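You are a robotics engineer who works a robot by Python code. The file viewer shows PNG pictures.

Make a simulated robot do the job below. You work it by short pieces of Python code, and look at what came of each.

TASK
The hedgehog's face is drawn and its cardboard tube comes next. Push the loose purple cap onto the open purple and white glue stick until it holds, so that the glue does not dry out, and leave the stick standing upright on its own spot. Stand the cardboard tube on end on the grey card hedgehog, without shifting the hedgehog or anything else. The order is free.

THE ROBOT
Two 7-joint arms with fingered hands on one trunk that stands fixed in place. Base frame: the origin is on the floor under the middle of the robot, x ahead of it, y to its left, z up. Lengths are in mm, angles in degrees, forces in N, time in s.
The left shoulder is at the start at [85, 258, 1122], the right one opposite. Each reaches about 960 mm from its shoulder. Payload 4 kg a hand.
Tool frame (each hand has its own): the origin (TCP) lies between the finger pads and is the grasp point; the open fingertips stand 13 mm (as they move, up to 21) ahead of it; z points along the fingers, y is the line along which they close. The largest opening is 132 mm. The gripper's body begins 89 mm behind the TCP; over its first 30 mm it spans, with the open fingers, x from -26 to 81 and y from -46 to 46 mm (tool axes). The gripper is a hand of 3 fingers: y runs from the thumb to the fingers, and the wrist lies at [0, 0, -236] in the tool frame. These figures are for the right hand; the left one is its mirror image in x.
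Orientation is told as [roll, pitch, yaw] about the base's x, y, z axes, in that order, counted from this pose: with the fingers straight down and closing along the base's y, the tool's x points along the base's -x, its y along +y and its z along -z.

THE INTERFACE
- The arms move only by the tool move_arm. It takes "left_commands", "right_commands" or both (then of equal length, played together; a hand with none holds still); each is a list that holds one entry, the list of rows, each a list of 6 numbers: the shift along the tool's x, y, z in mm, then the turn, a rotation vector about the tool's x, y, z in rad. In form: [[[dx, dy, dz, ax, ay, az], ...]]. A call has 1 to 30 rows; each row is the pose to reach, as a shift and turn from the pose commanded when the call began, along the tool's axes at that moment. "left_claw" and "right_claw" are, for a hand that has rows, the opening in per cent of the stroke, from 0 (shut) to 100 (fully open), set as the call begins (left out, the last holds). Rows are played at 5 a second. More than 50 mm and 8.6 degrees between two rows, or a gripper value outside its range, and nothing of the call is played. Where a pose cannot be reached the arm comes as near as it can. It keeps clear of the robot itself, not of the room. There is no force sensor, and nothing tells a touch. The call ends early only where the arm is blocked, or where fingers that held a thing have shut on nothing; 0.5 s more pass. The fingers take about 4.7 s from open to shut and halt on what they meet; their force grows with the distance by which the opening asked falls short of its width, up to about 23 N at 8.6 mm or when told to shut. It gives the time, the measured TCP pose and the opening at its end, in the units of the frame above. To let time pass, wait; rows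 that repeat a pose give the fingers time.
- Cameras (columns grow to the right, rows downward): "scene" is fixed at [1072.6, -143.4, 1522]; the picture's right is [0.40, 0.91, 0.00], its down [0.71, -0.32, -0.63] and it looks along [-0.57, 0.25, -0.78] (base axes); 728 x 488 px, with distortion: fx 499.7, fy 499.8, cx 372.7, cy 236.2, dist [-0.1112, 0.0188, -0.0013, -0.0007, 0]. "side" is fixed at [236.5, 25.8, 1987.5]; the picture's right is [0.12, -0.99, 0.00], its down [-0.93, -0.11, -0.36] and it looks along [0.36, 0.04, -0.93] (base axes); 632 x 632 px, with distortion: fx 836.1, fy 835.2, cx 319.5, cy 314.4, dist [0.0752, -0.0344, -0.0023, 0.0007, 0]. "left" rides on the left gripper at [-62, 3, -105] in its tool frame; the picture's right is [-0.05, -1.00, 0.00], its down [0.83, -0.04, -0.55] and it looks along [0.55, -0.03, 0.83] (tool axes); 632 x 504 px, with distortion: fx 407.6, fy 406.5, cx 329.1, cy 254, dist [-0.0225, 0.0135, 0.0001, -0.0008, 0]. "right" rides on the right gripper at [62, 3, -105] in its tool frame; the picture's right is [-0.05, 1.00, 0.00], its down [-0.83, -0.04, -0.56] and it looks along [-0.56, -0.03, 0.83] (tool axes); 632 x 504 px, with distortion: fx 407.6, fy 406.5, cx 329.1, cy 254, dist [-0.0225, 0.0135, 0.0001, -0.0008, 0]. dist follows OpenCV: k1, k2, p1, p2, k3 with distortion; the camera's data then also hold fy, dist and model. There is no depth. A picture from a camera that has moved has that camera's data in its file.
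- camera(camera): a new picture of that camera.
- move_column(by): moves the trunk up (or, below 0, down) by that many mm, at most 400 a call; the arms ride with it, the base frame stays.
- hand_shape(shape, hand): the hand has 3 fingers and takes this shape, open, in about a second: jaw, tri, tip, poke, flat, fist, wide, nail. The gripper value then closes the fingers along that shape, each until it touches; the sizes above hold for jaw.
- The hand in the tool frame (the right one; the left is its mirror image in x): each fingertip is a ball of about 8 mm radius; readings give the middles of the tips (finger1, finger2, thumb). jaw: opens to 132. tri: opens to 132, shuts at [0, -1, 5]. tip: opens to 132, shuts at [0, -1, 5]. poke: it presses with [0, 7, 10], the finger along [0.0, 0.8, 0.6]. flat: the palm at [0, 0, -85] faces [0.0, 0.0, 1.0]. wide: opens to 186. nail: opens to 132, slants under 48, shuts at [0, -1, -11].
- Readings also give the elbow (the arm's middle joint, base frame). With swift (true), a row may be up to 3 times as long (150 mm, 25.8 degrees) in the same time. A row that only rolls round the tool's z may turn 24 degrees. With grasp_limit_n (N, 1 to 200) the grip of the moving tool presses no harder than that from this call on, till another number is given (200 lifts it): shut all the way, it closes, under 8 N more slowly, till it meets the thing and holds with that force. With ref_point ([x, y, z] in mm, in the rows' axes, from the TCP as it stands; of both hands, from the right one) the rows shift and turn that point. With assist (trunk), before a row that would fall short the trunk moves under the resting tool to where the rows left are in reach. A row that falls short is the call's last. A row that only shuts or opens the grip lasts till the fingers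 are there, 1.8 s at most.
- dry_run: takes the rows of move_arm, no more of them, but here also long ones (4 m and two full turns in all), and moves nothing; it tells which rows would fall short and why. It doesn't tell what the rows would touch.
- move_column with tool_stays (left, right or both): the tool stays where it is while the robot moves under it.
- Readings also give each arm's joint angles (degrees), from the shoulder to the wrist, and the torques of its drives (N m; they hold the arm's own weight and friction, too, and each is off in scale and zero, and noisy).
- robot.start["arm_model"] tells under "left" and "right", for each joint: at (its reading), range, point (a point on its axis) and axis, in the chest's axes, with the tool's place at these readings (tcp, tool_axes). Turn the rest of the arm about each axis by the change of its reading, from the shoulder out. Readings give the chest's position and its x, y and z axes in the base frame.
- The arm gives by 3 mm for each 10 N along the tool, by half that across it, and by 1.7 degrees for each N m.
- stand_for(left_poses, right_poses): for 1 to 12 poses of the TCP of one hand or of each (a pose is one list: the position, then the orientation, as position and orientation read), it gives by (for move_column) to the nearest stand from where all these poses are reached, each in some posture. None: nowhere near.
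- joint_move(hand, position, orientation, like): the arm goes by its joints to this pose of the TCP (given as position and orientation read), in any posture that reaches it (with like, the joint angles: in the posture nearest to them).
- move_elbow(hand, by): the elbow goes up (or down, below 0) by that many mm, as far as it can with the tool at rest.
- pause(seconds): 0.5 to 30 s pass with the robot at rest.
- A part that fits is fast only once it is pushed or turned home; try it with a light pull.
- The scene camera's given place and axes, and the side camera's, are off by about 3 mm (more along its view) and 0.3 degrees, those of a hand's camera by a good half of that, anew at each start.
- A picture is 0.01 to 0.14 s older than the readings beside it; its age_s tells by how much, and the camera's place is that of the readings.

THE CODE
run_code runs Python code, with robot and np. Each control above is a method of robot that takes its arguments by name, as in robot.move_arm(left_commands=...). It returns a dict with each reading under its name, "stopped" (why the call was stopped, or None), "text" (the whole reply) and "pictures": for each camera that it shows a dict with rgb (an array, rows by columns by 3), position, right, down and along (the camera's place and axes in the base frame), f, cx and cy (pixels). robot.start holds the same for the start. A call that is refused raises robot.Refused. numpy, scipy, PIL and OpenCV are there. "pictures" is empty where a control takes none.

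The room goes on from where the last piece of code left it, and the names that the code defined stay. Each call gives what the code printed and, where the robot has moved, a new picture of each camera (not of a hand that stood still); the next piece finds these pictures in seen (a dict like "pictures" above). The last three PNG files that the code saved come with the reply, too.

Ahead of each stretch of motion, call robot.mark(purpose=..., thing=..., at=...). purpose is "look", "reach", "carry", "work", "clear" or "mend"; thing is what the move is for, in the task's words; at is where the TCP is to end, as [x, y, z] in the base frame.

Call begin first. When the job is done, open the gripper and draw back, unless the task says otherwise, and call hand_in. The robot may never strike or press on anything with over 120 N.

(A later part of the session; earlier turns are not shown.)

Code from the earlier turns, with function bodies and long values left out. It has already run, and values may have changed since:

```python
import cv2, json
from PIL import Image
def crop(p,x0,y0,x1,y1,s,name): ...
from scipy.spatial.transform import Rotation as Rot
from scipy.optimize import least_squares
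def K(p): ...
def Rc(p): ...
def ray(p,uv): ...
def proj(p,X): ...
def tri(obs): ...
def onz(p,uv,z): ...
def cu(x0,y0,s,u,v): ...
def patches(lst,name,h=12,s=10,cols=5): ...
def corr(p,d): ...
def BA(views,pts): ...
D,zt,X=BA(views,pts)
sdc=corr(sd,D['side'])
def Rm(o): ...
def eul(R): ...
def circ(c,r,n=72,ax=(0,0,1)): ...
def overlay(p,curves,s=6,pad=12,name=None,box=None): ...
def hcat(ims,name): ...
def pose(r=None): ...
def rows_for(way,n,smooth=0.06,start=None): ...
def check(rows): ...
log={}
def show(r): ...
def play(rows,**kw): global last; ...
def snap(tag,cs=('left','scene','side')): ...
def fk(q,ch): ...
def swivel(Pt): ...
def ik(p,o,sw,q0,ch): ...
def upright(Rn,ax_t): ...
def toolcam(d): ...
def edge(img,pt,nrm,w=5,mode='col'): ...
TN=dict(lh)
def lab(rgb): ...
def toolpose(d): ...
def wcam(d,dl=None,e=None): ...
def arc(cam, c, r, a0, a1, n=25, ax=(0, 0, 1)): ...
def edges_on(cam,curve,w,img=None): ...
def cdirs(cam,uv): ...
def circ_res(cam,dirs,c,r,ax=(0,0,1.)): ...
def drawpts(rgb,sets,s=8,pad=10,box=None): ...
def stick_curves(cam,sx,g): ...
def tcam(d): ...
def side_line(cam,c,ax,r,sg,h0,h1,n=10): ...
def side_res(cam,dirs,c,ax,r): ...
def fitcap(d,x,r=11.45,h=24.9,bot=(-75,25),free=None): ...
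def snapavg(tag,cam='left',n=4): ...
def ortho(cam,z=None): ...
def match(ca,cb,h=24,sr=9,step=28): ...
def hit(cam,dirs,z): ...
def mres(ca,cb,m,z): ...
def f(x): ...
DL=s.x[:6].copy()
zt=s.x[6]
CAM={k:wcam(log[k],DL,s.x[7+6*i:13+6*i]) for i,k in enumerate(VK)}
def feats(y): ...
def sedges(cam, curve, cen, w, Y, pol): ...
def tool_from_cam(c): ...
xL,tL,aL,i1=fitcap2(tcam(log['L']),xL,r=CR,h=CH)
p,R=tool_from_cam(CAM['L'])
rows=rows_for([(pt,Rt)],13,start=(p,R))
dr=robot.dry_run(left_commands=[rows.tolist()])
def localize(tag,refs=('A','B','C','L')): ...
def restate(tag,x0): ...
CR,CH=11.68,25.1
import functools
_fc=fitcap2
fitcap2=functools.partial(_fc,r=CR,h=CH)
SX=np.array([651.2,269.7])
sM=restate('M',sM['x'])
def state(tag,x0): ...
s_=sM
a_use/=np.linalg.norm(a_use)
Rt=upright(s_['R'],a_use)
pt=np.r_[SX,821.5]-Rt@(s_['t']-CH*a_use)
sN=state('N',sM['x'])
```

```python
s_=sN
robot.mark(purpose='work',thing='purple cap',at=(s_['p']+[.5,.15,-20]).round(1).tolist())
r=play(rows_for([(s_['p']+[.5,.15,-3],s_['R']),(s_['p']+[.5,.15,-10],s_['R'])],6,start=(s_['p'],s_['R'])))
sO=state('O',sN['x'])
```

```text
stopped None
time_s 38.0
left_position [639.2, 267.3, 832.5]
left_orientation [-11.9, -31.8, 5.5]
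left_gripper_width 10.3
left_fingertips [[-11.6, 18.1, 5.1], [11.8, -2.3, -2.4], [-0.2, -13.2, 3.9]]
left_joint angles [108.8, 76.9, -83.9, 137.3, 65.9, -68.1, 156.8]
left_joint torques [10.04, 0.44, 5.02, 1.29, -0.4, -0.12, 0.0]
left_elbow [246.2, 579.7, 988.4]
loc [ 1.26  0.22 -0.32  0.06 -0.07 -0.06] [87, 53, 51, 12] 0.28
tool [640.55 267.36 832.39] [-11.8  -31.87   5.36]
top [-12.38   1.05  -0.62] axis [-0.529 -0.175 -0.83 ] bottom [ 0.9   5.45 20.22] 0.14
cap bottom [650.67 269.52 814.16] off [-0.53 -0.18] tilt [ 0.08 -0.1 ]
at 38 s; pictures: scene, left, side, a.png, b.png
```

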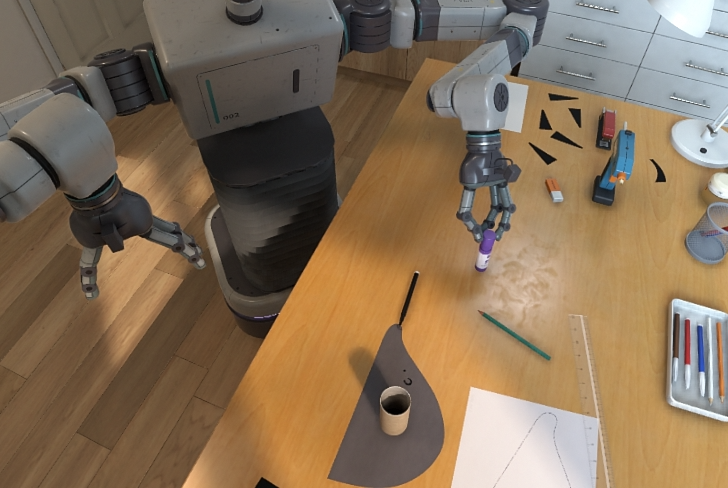

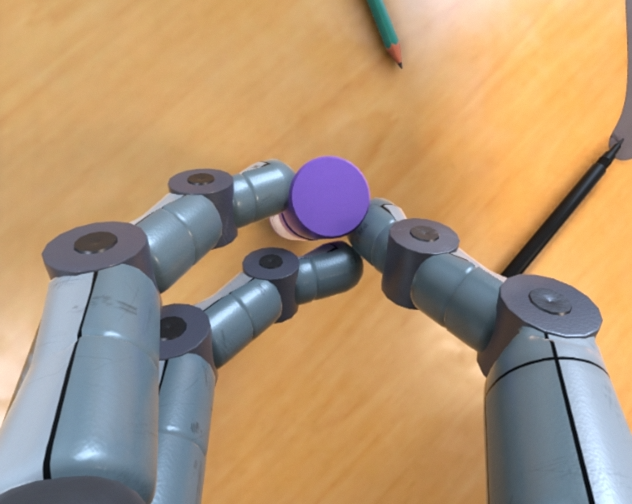

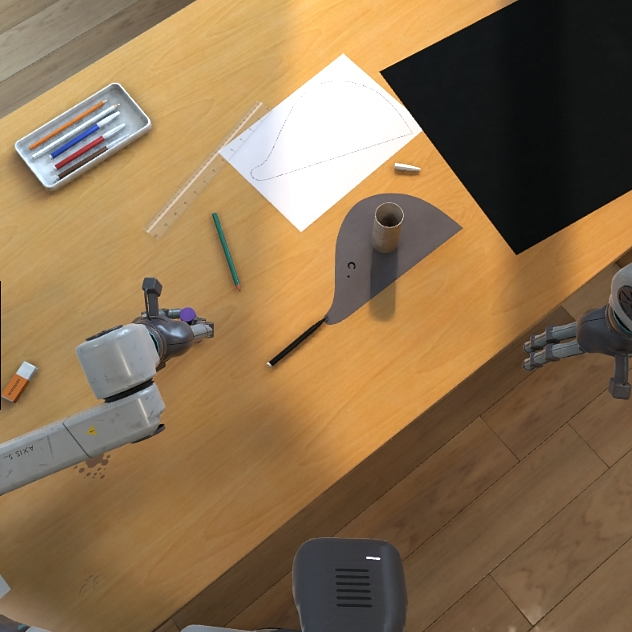

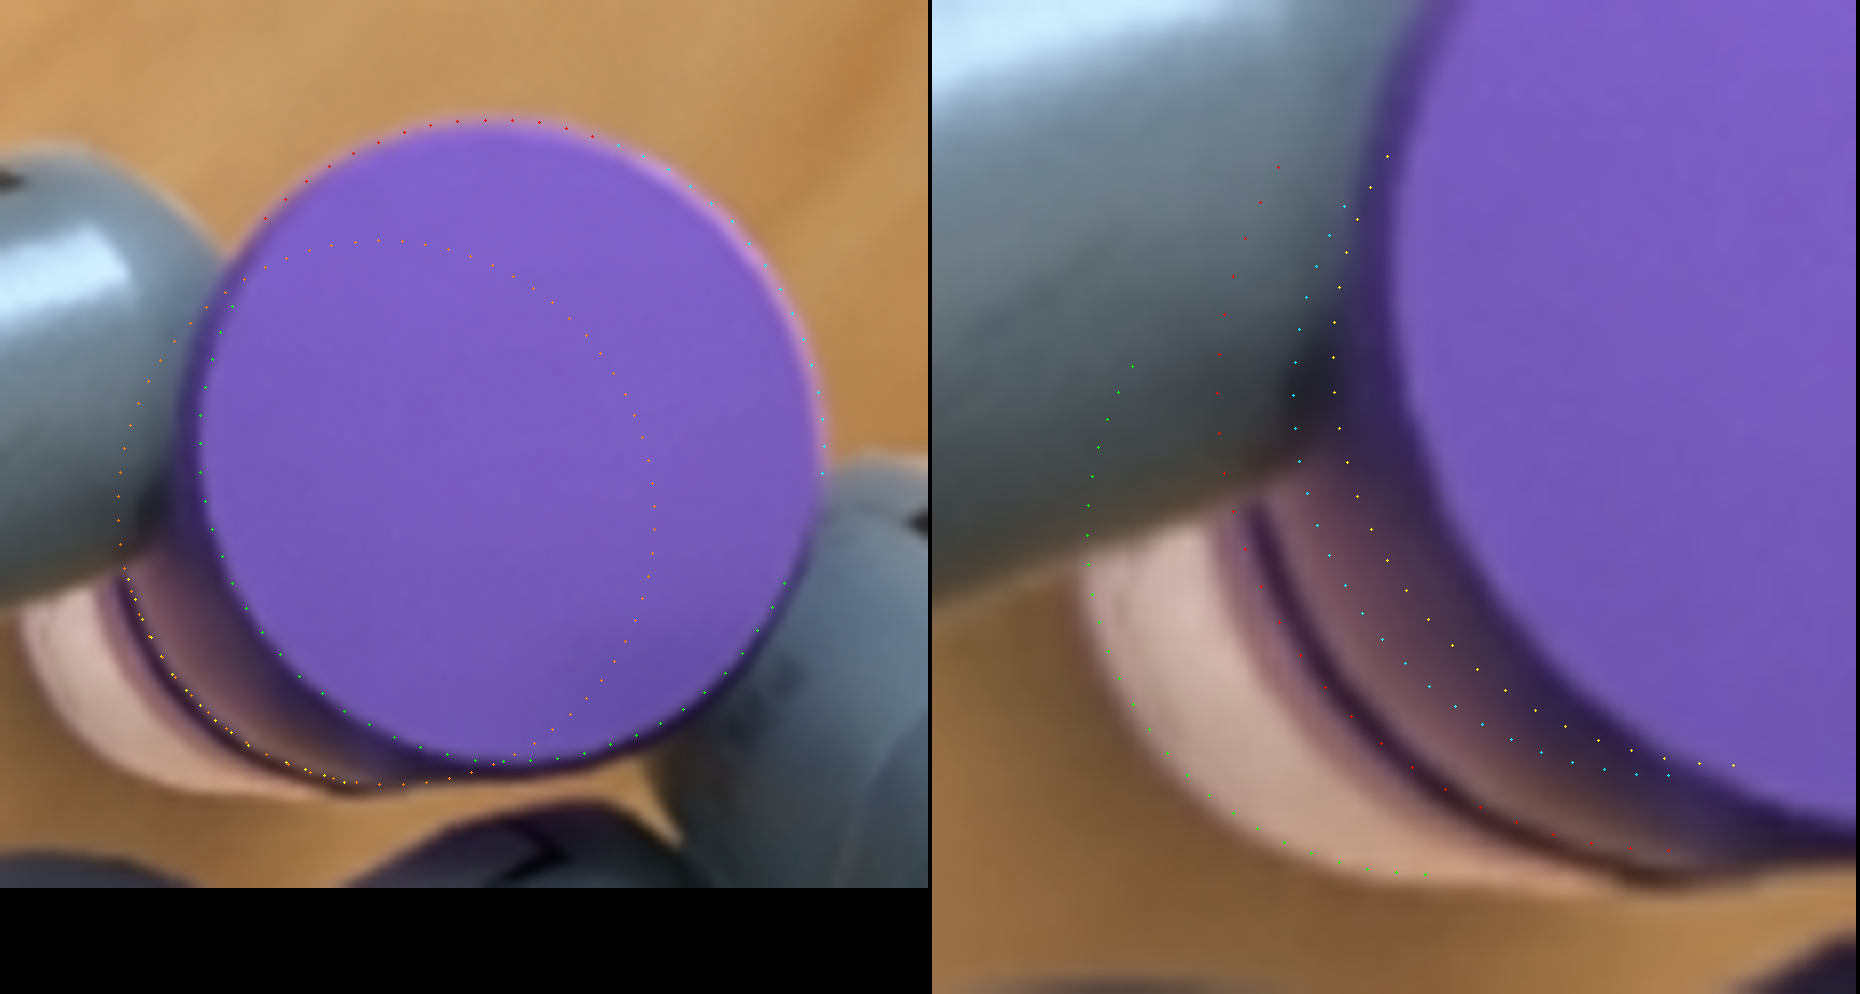

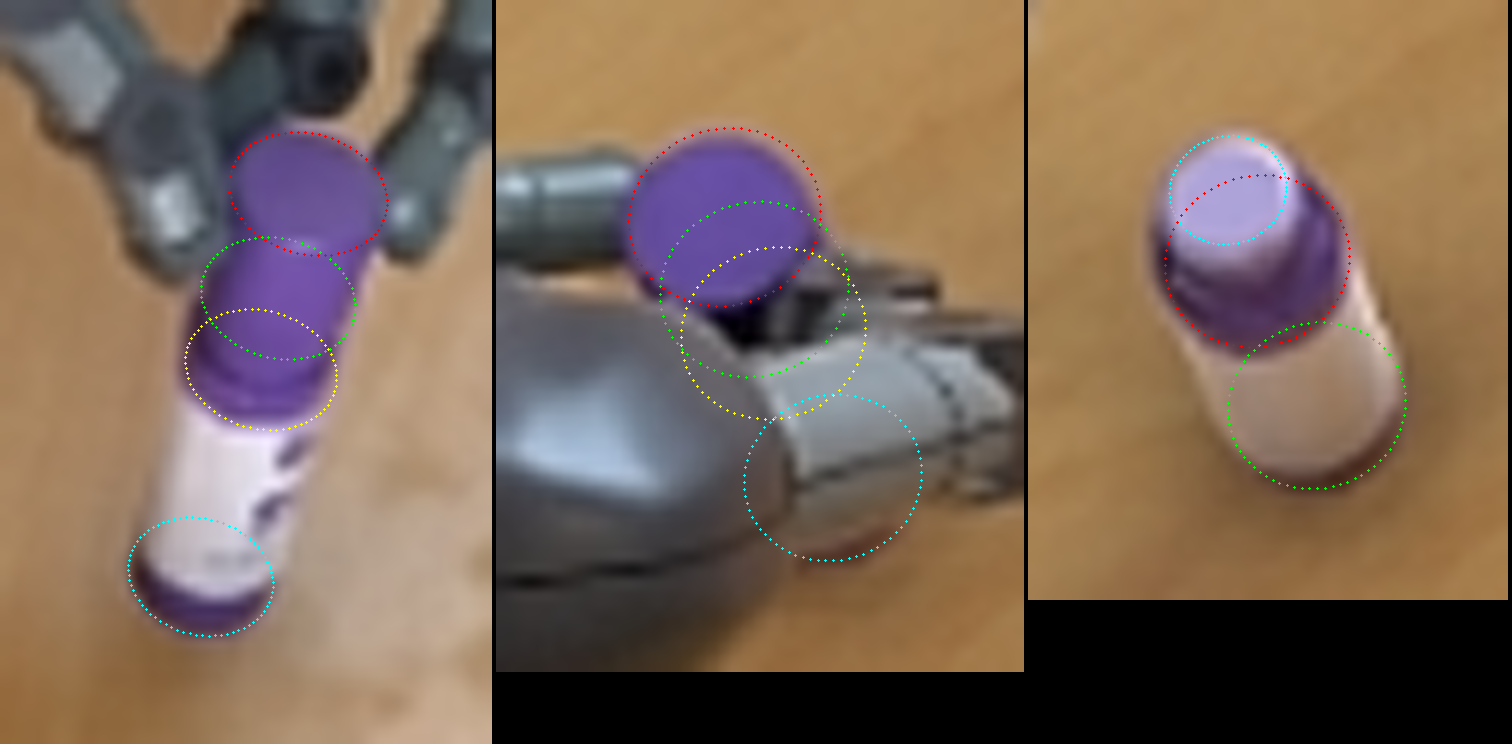

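```python
def fit_stick_top(tag,x0=(0,0,0,0),rng=((-25,35),(-25,40),(-25,45))):
    c=CAM[tag];Y=lab(c['rgb'])[...,0]
    F=[(10.5,11.78,1),(54.7,11.78,-1),(63.8,11.63,-1)];x=np.array(x0,float)
    def cen(x,z): return np.r_[SX+x[:2]+(x[2:4]-x[:2])*z/73.6,zt+z]
    for w in(3,2,1.5):
        E=[sedges(c,arc(c,cen(x,z),rr,*a),cen(x,z),w,Y,po) for (z,rr,po),a in zip(F,rng)];dd=[cdirs(c,e) for e in E]
        s=least_squares(lambda x:np.concatenate([circ_res(c,d_,cen(x,z),rr) for d_,(z,rr,_) in zip(dd,F)]),x,loss='soft_l1',f_scale=.2);x=s.x
    print(tag,'base off',x[:2].round(2),'neck-top off',x[2:].round(2),np.std(s.fun).round(2))
    return x,drawpts(c['rgb'],E,12,box=(262,200,330,250))
hcat([fit_stick_top('N',rng=((-15,45),(-15,45),(-15,40)))[1],fit_stick_top('O',(0,0,-1,-.5),rng=((-12,45),(-12,45),(-12,55)))[1]],'a.png')
ims=[cv2.resize(log[k]['scene']['rgb'][222:276,468:504],None,fx=14,fy=14,interpolation=cv2.INTER_LANCZOS4) for k in 'LMNO']
hcat(ims,'b.png')
ims=[np.repeat(np.clip((lab(i)[...,:1]-40)*2.5,0,255).astype(np.uint8),3,2) for i in ims];hcat(ims,'c.png')
def force(r,r0):
    p,R,Pt,Ax=fk(r['left_joint angles'],r);J=np.cross(Ax,(p+R@[-6,3,10]-Pt)/1000)
    dt=np.array(r['left_joint torques'])-r0['left_joint torques'];w=1/np.array([1,.6,.6,.5,.12,.12,.1])
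    return np.linalg.lstsq(J*w[:,None],-dt*w,rcond=None)[0].round(1)
print(force(log['O']['r'],log['N']['r']))
```

```text
N base off [0.19 0.12] neck-top off [ 0.16 -0.26] 0.53
O base off [0.02 0.27] neck-top off [-0.97 -0.6 ] 0.49
[0.7 0.1 3.6]
at 38 s; pictures: a.png
```

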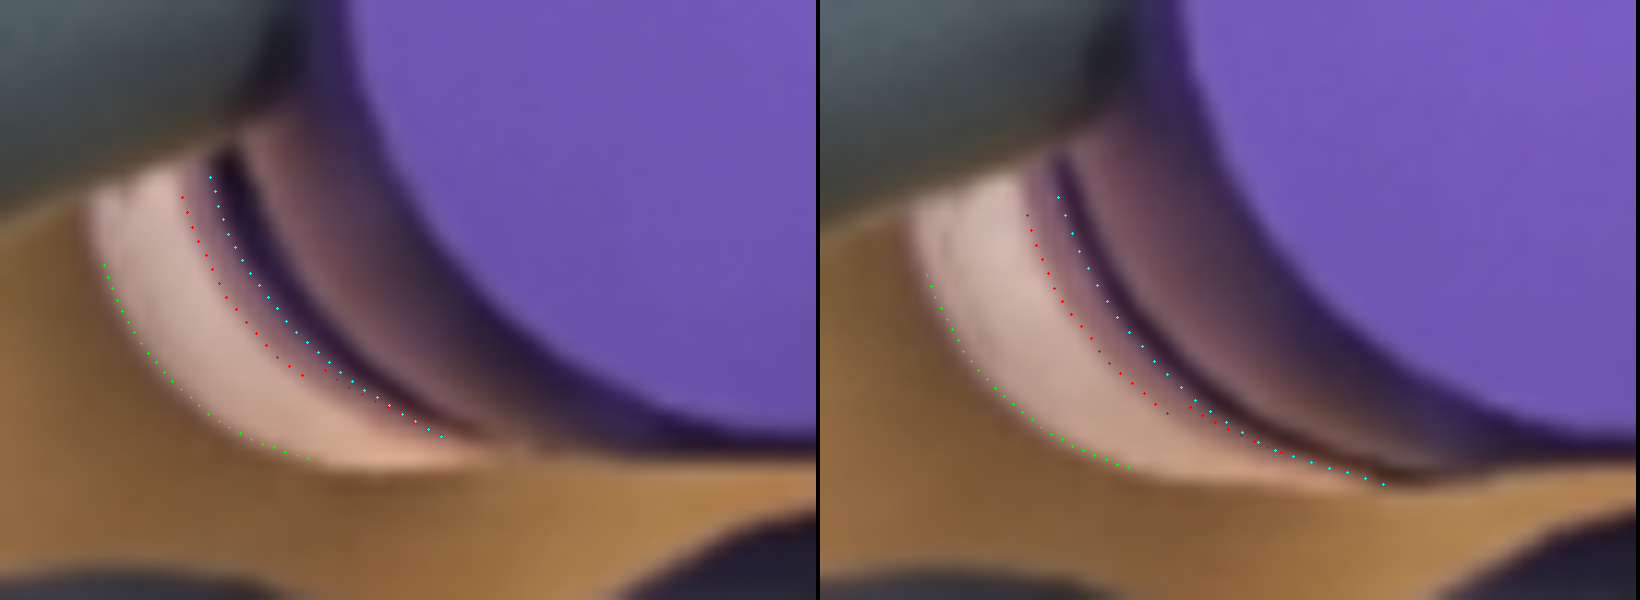

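```python
ims=[cv2.resize(log[k]['scene']['rgb'][222:276,468:504],None,fx=12,fy=12,interpolation=cv2.INTER_LANCZOS4) for k in 'LMNO']
hcat(ims,'d.png')
ims=[np.repeat(np.clip((lab(i)[...,:1]-40)*3,0,255).astype(np.uint8),3,2) for i in ims];hcat(ims,'e.png')
im=log['O']['left']['rgb'][205:250,270:350];im=(255*(im/255.)**.55).astype(np.uint8)
Image.fromarray(cv2.resize(im,None,fx=16,fy=16,interpolation=cv2.INTER_LANCZOS4)).save('f.png')
```

```text
at 38 s; pictures: d.png, e.png, f.png
```

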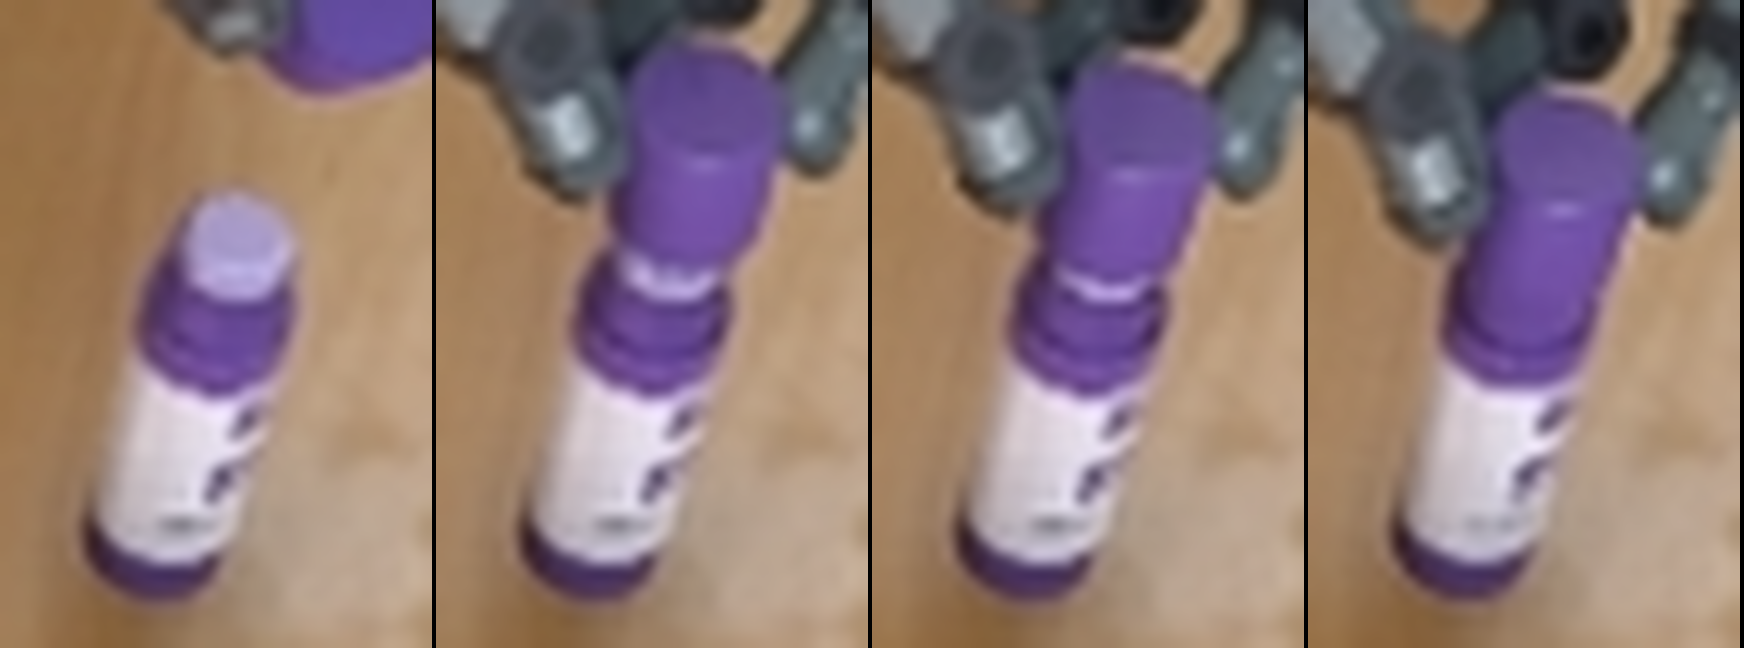

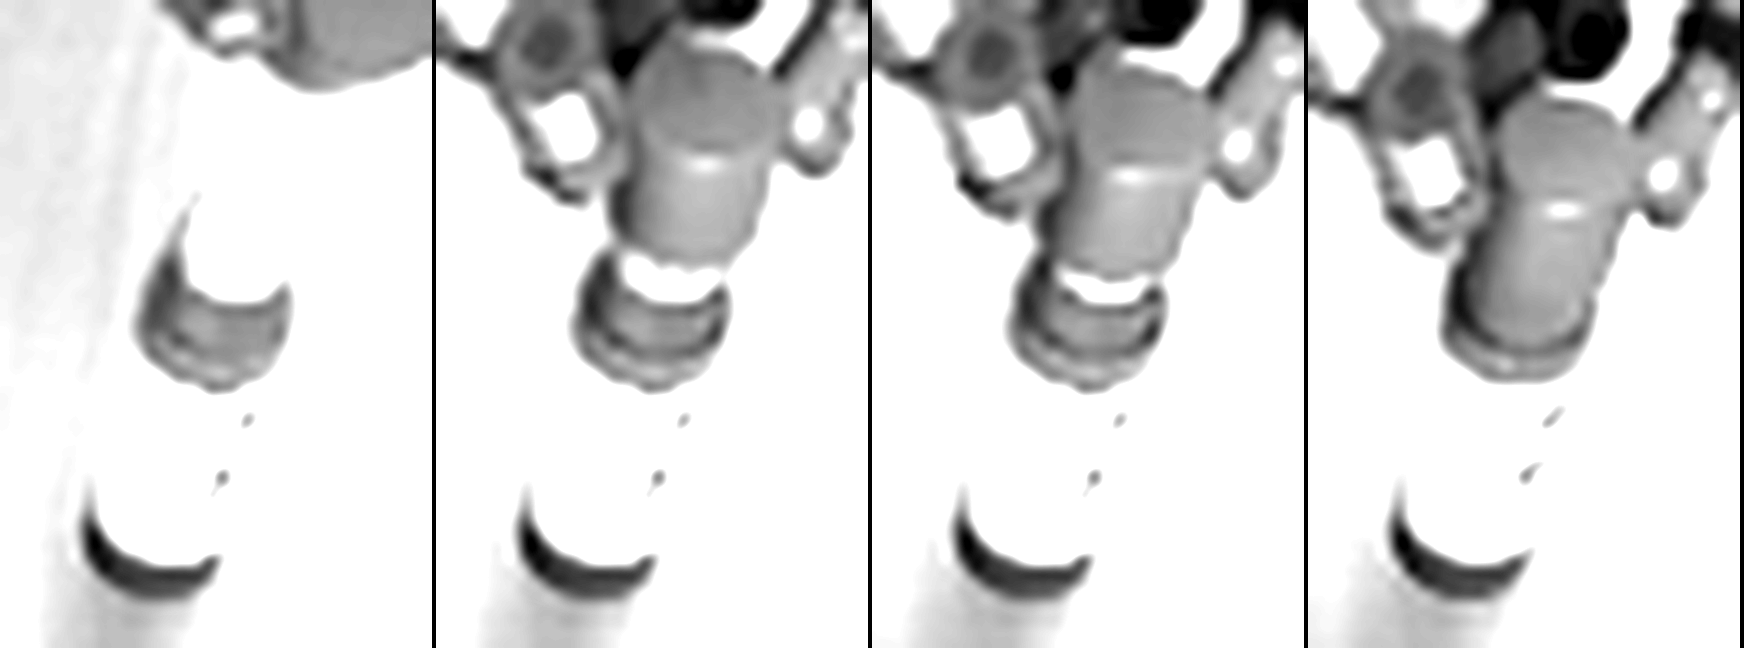

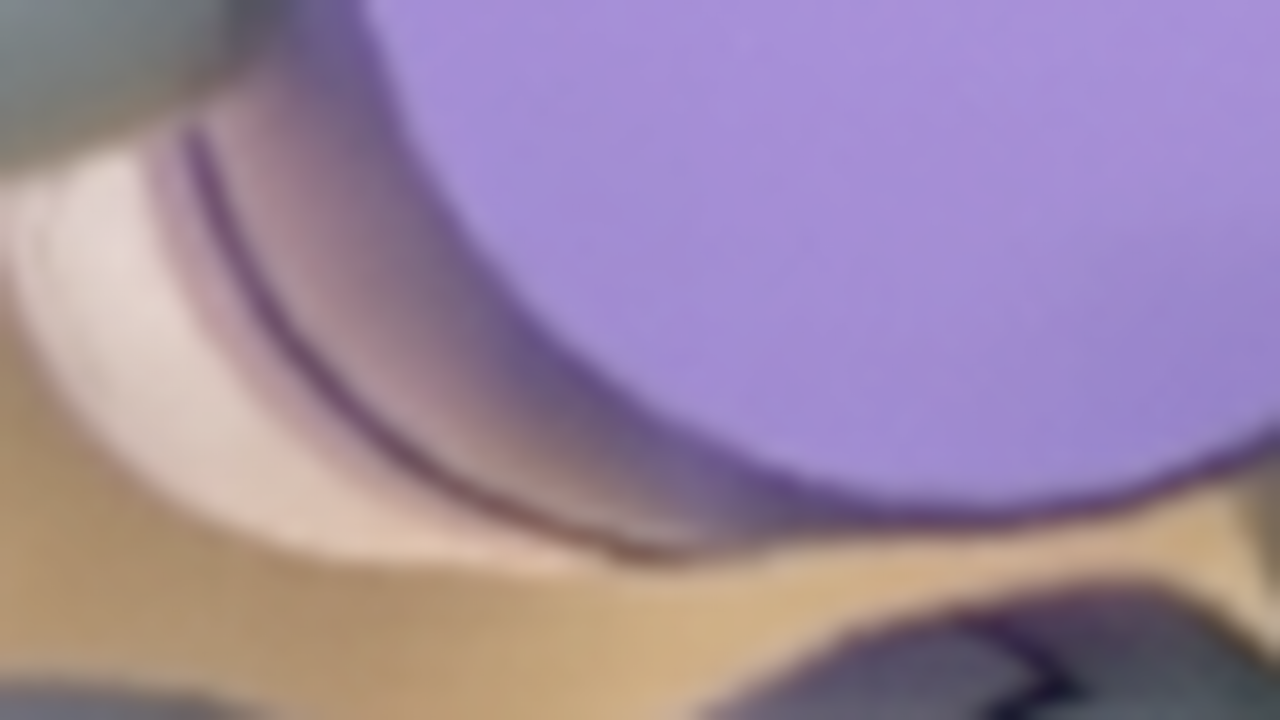

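```python
s_=sO
r=play(rows_for([(s_['p']+[1.0,.1,-3.5],s_['R'])],4,start=(s_['p'],s_['R'])))
sP=state('P',sO['x']);print(force(r,log['N']['r']))
def close(tags,name):
    ims=[]
    for k in tags:
        im=log[k]['left']['rgb'][145:260,262:385];im=(255*(im/255.)**.6).astype(np.uint8)
        a=cv2.resize(im,None,fx=6,fy=6,interpolation=cv2.INTER_LANCZOS4)
        b=cv2.resize(log[k]['scene']['rgb'][222:276,455:516],None,fx=12,fy=12,interpolation=cv2.INTER_LANCZOS4)
        ims.append(np.vstack([a[:,:732],b]))
    hcat(ims,name)
close('OP','c.png')
rg=((-12,45),(-12,20),(-12,62))
fit_stick_top('O',(0,0,-1,-.5),rng=rg);fit_stick_top('P',(0,0,-.5,-.3),rng=rg);
```

```text
stopped None
time_s 38.9
left_position [642.8, 265.5, 830.7]
left_orientation [-12.0, -32.1, 5.5]
left_gripper_width 10.6
left_fingertips [[-12.3, 19.2, 4.7], [11.8, -2.3, -2.4], [-0.2, -13.2, 3.9]]
left_joint angles [108.4, 76.7, -84.0, 137.1, 65.2, -67.7, 156.9]
left_joint torques [7.3, 0.87, 1.89, 0.75, 0.35, -0.54, -0.03]
left_elbow [246.2, 579.7, 988.4]
loc [ 0.11  0.87  1.01 -0.01 -0.05 -0.06] [81, 50, 48, 10] 0.27
tool [642.13 266.66 831.51] [-12.01 -32.18   5.43]
top [-12.86   1.2   -1.15] axis [-0.559 -0.166 -0.812] bottom [ 1.18  5.37 19.24] 0.14
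cap bottom [651.59 268.82 814.01] off [ 0.39 -0.88] tilt [1.79 0.55]
[-1.2  0.1 10. ]
O base off [0.03 0.27] neck-top off [-1.09 -0.67] 0.12
P base off [0.1  0.07] neck-top off [-0.07 -1.32] 0.11
at 39 s; pictures: scene, side, a.png, b.png, c.png
```

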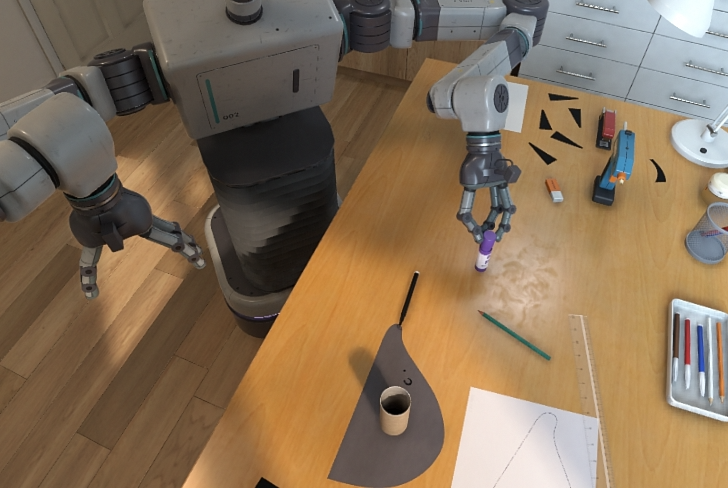

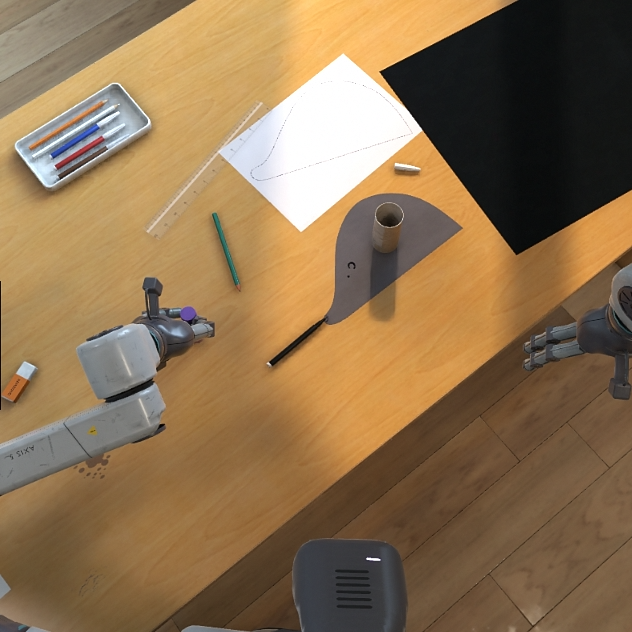

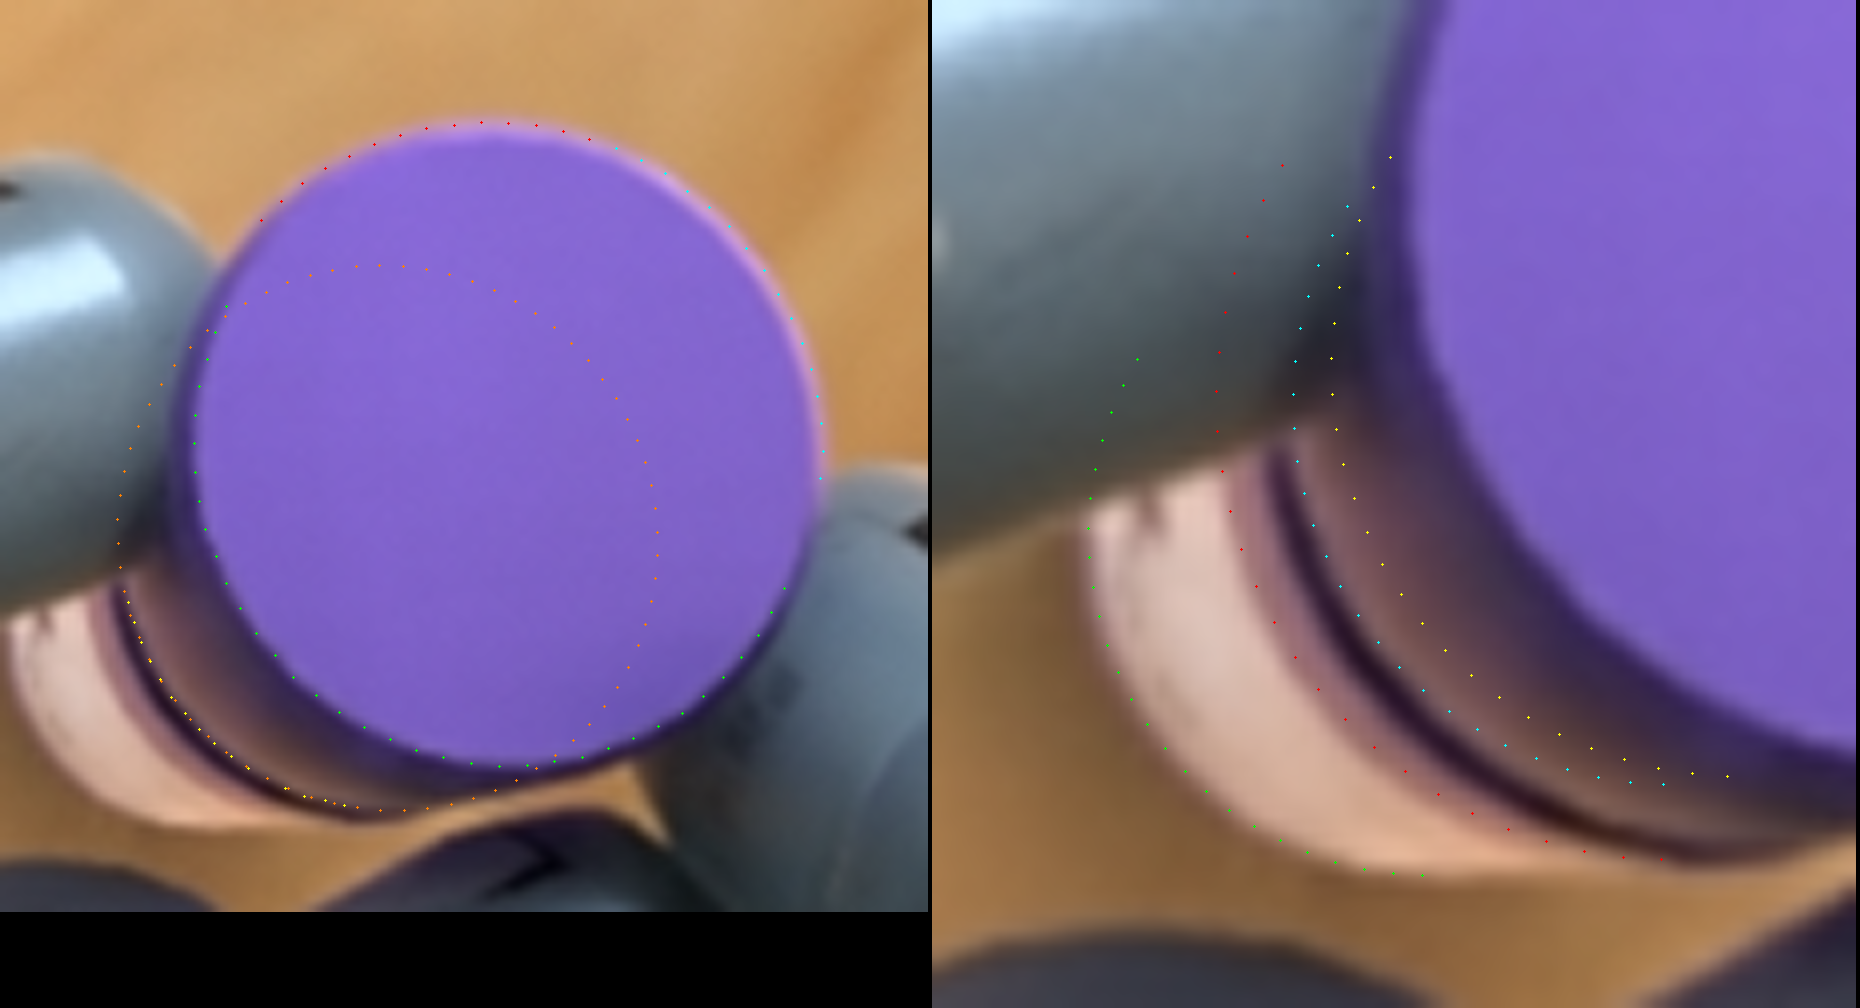

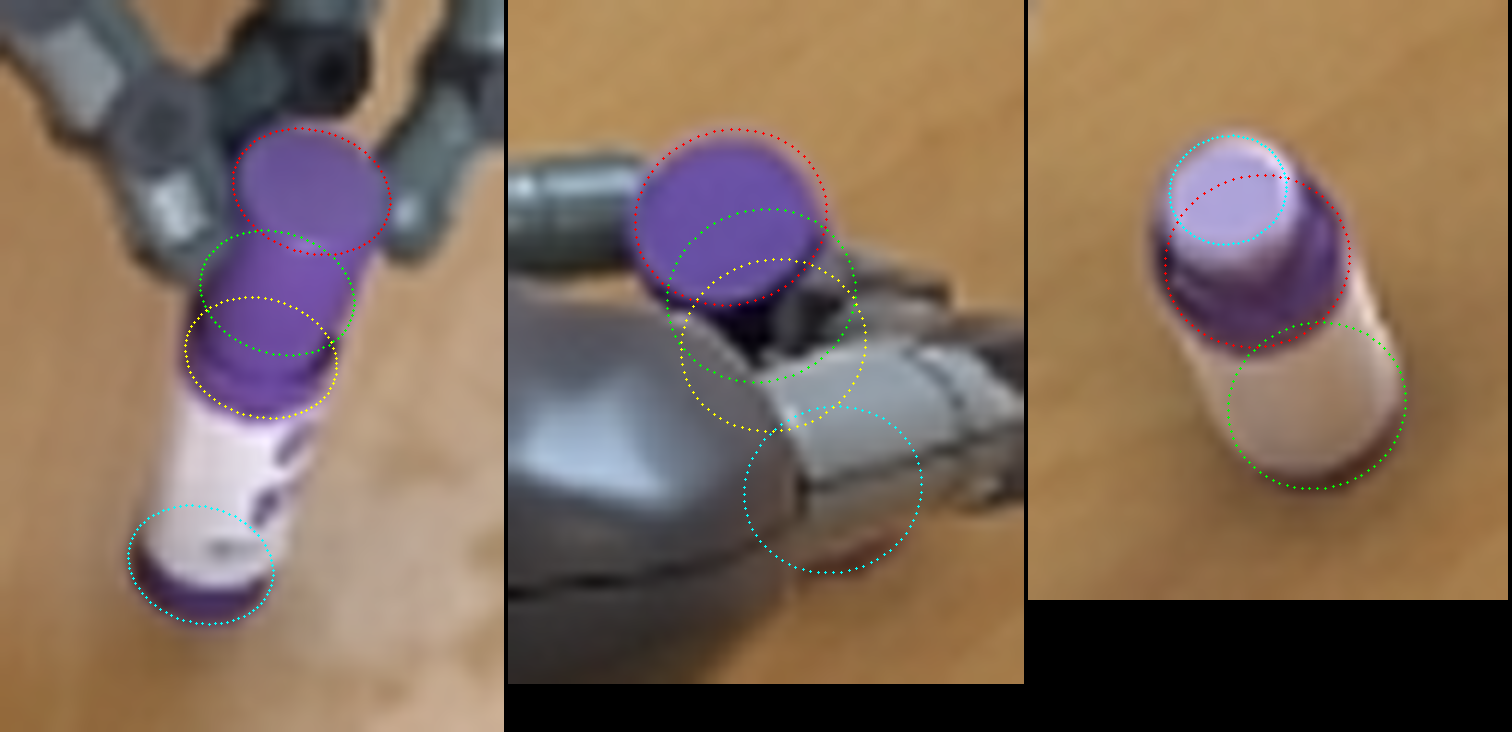

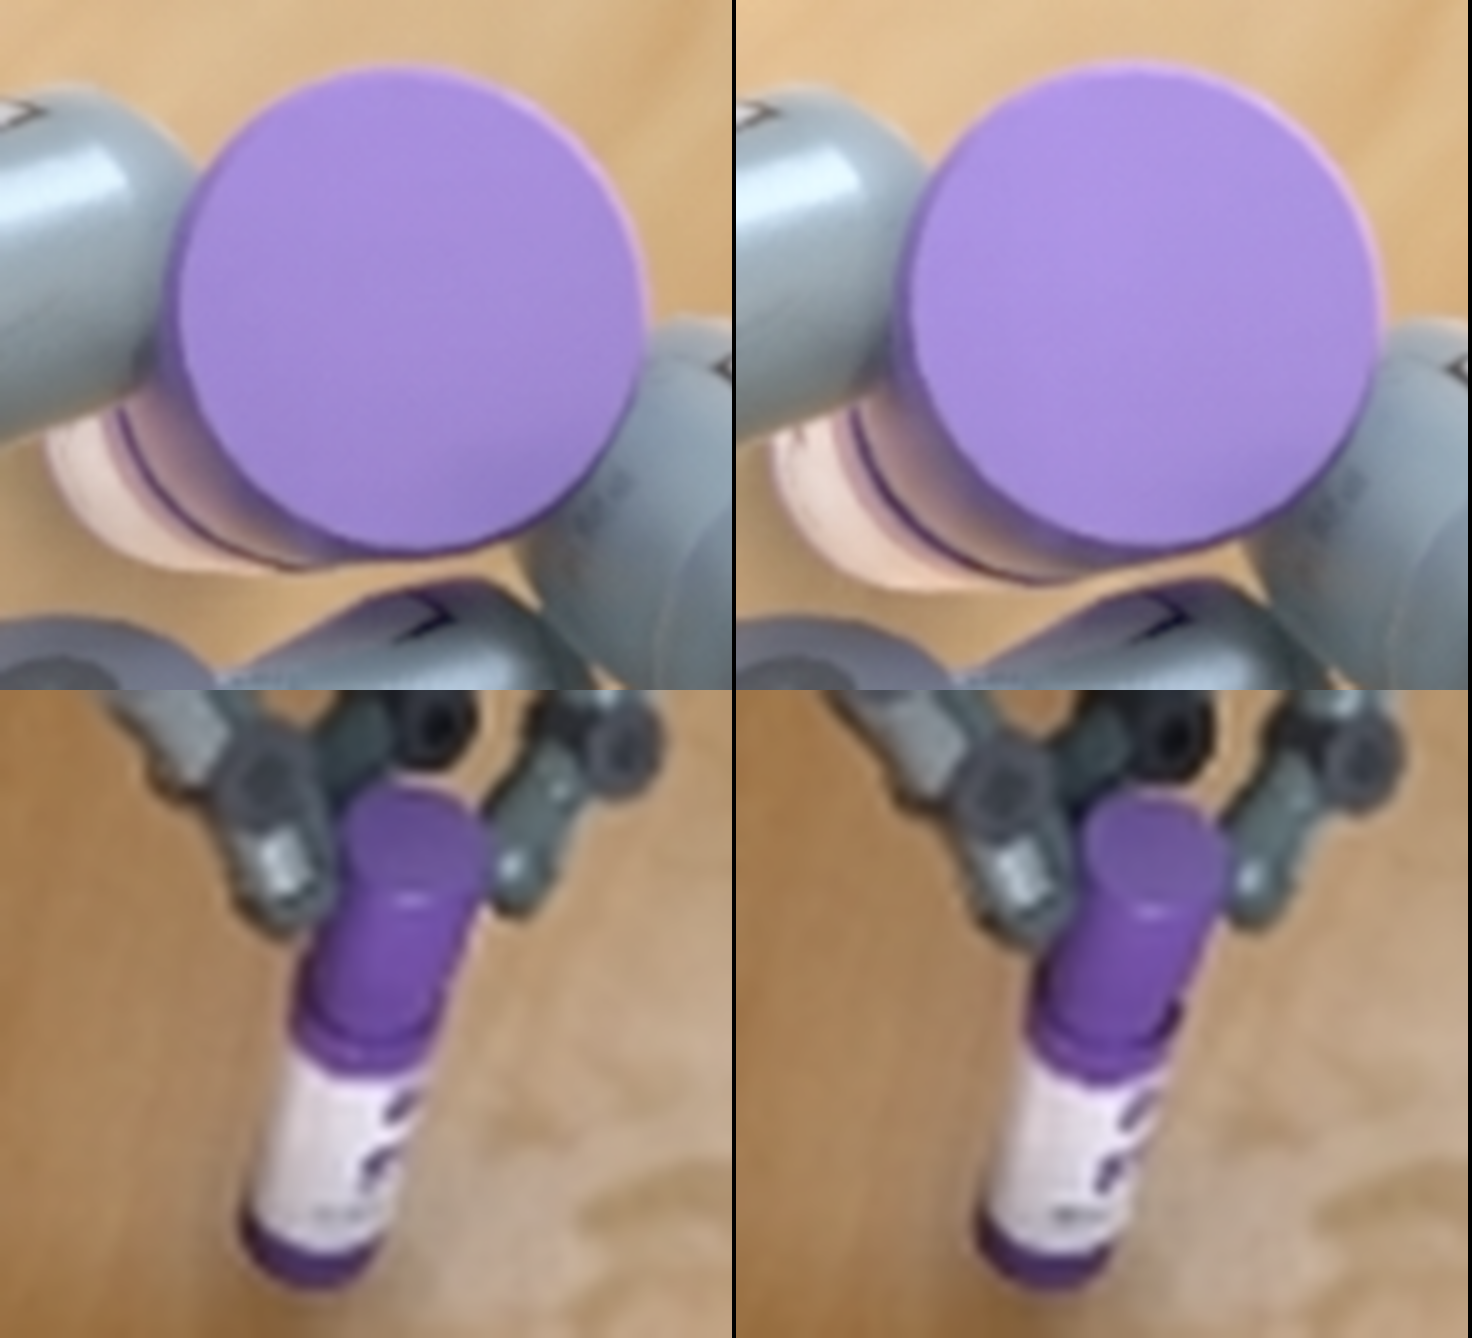

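```python
fit_stick_top('N',rng=((-15,45),(-15,15),(-15,40)))
s_=sP
robot.mark(purpose='mend',thing='purple cap',at=(sN['p']+[0,-.35,-3.5]).round(1).tolist())
r=play(rows_for([(s_['p']+[-1.0,-.1,7],s_['R']),(s_['p']+[-1.5,-.6,10],s_['R'])],5,start=(s_['p'],s_['R'])))
sQ=state('Q',sP['x']);print(force(r,log['N']['r']))
Image.fromarray(fit_stick_top('Q',rng=((-12,45),(-12,18),(-12,50)))[1]).save('b.png')
close('NQ','c.png')
```

```text
N base off [0.22 0.17] neck-top off [-0.43 -0.99] 0.92
stopped None
time_s 40.1
left_position [641.2, 265.9, 838.2]
left_orientation [-11.9, -31.6, 5.4]
left_gripper_width 10.6
left_fingertips [[-12.3, 19.2, 4.7], [11.8, -2.3, -2.4], [-0.2, -13.2, 3.9]]
left_joint angles [111.5, 76.6, -86.0, 137.1, 66.8, -68.2, 156.9]
left_joint torques [12.78, -0.19, 6.93, 0.65, -0.91, 0.11, 0.07]
left_elbow [246.5, 582.8, 996.3]
loc [ 0.58  0.63 -0.51  0.06 -0.07  0.01] [90, 54, 52, 10] 0.27
tool [641.2  266.57 836.92] [-11.83 -31.71   5.37]
top [-12.13   1.18  -0.55] axis [-0.516 -0.188 -0.836] bottom [ 0.81  5.89 20.43] 0.18
cap bottom [651.46 269.12 818.45] off [ 0.26 -0.58] tilt [-0.6  -0.76]
[ 0.4 -0.   0.5]
Q base off [0.23 0.07] neck-top off [ 0.17 -0.3 ] 0.1
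at 40 s; pictures: scene, left, side, a.png, b.png, c.png
```

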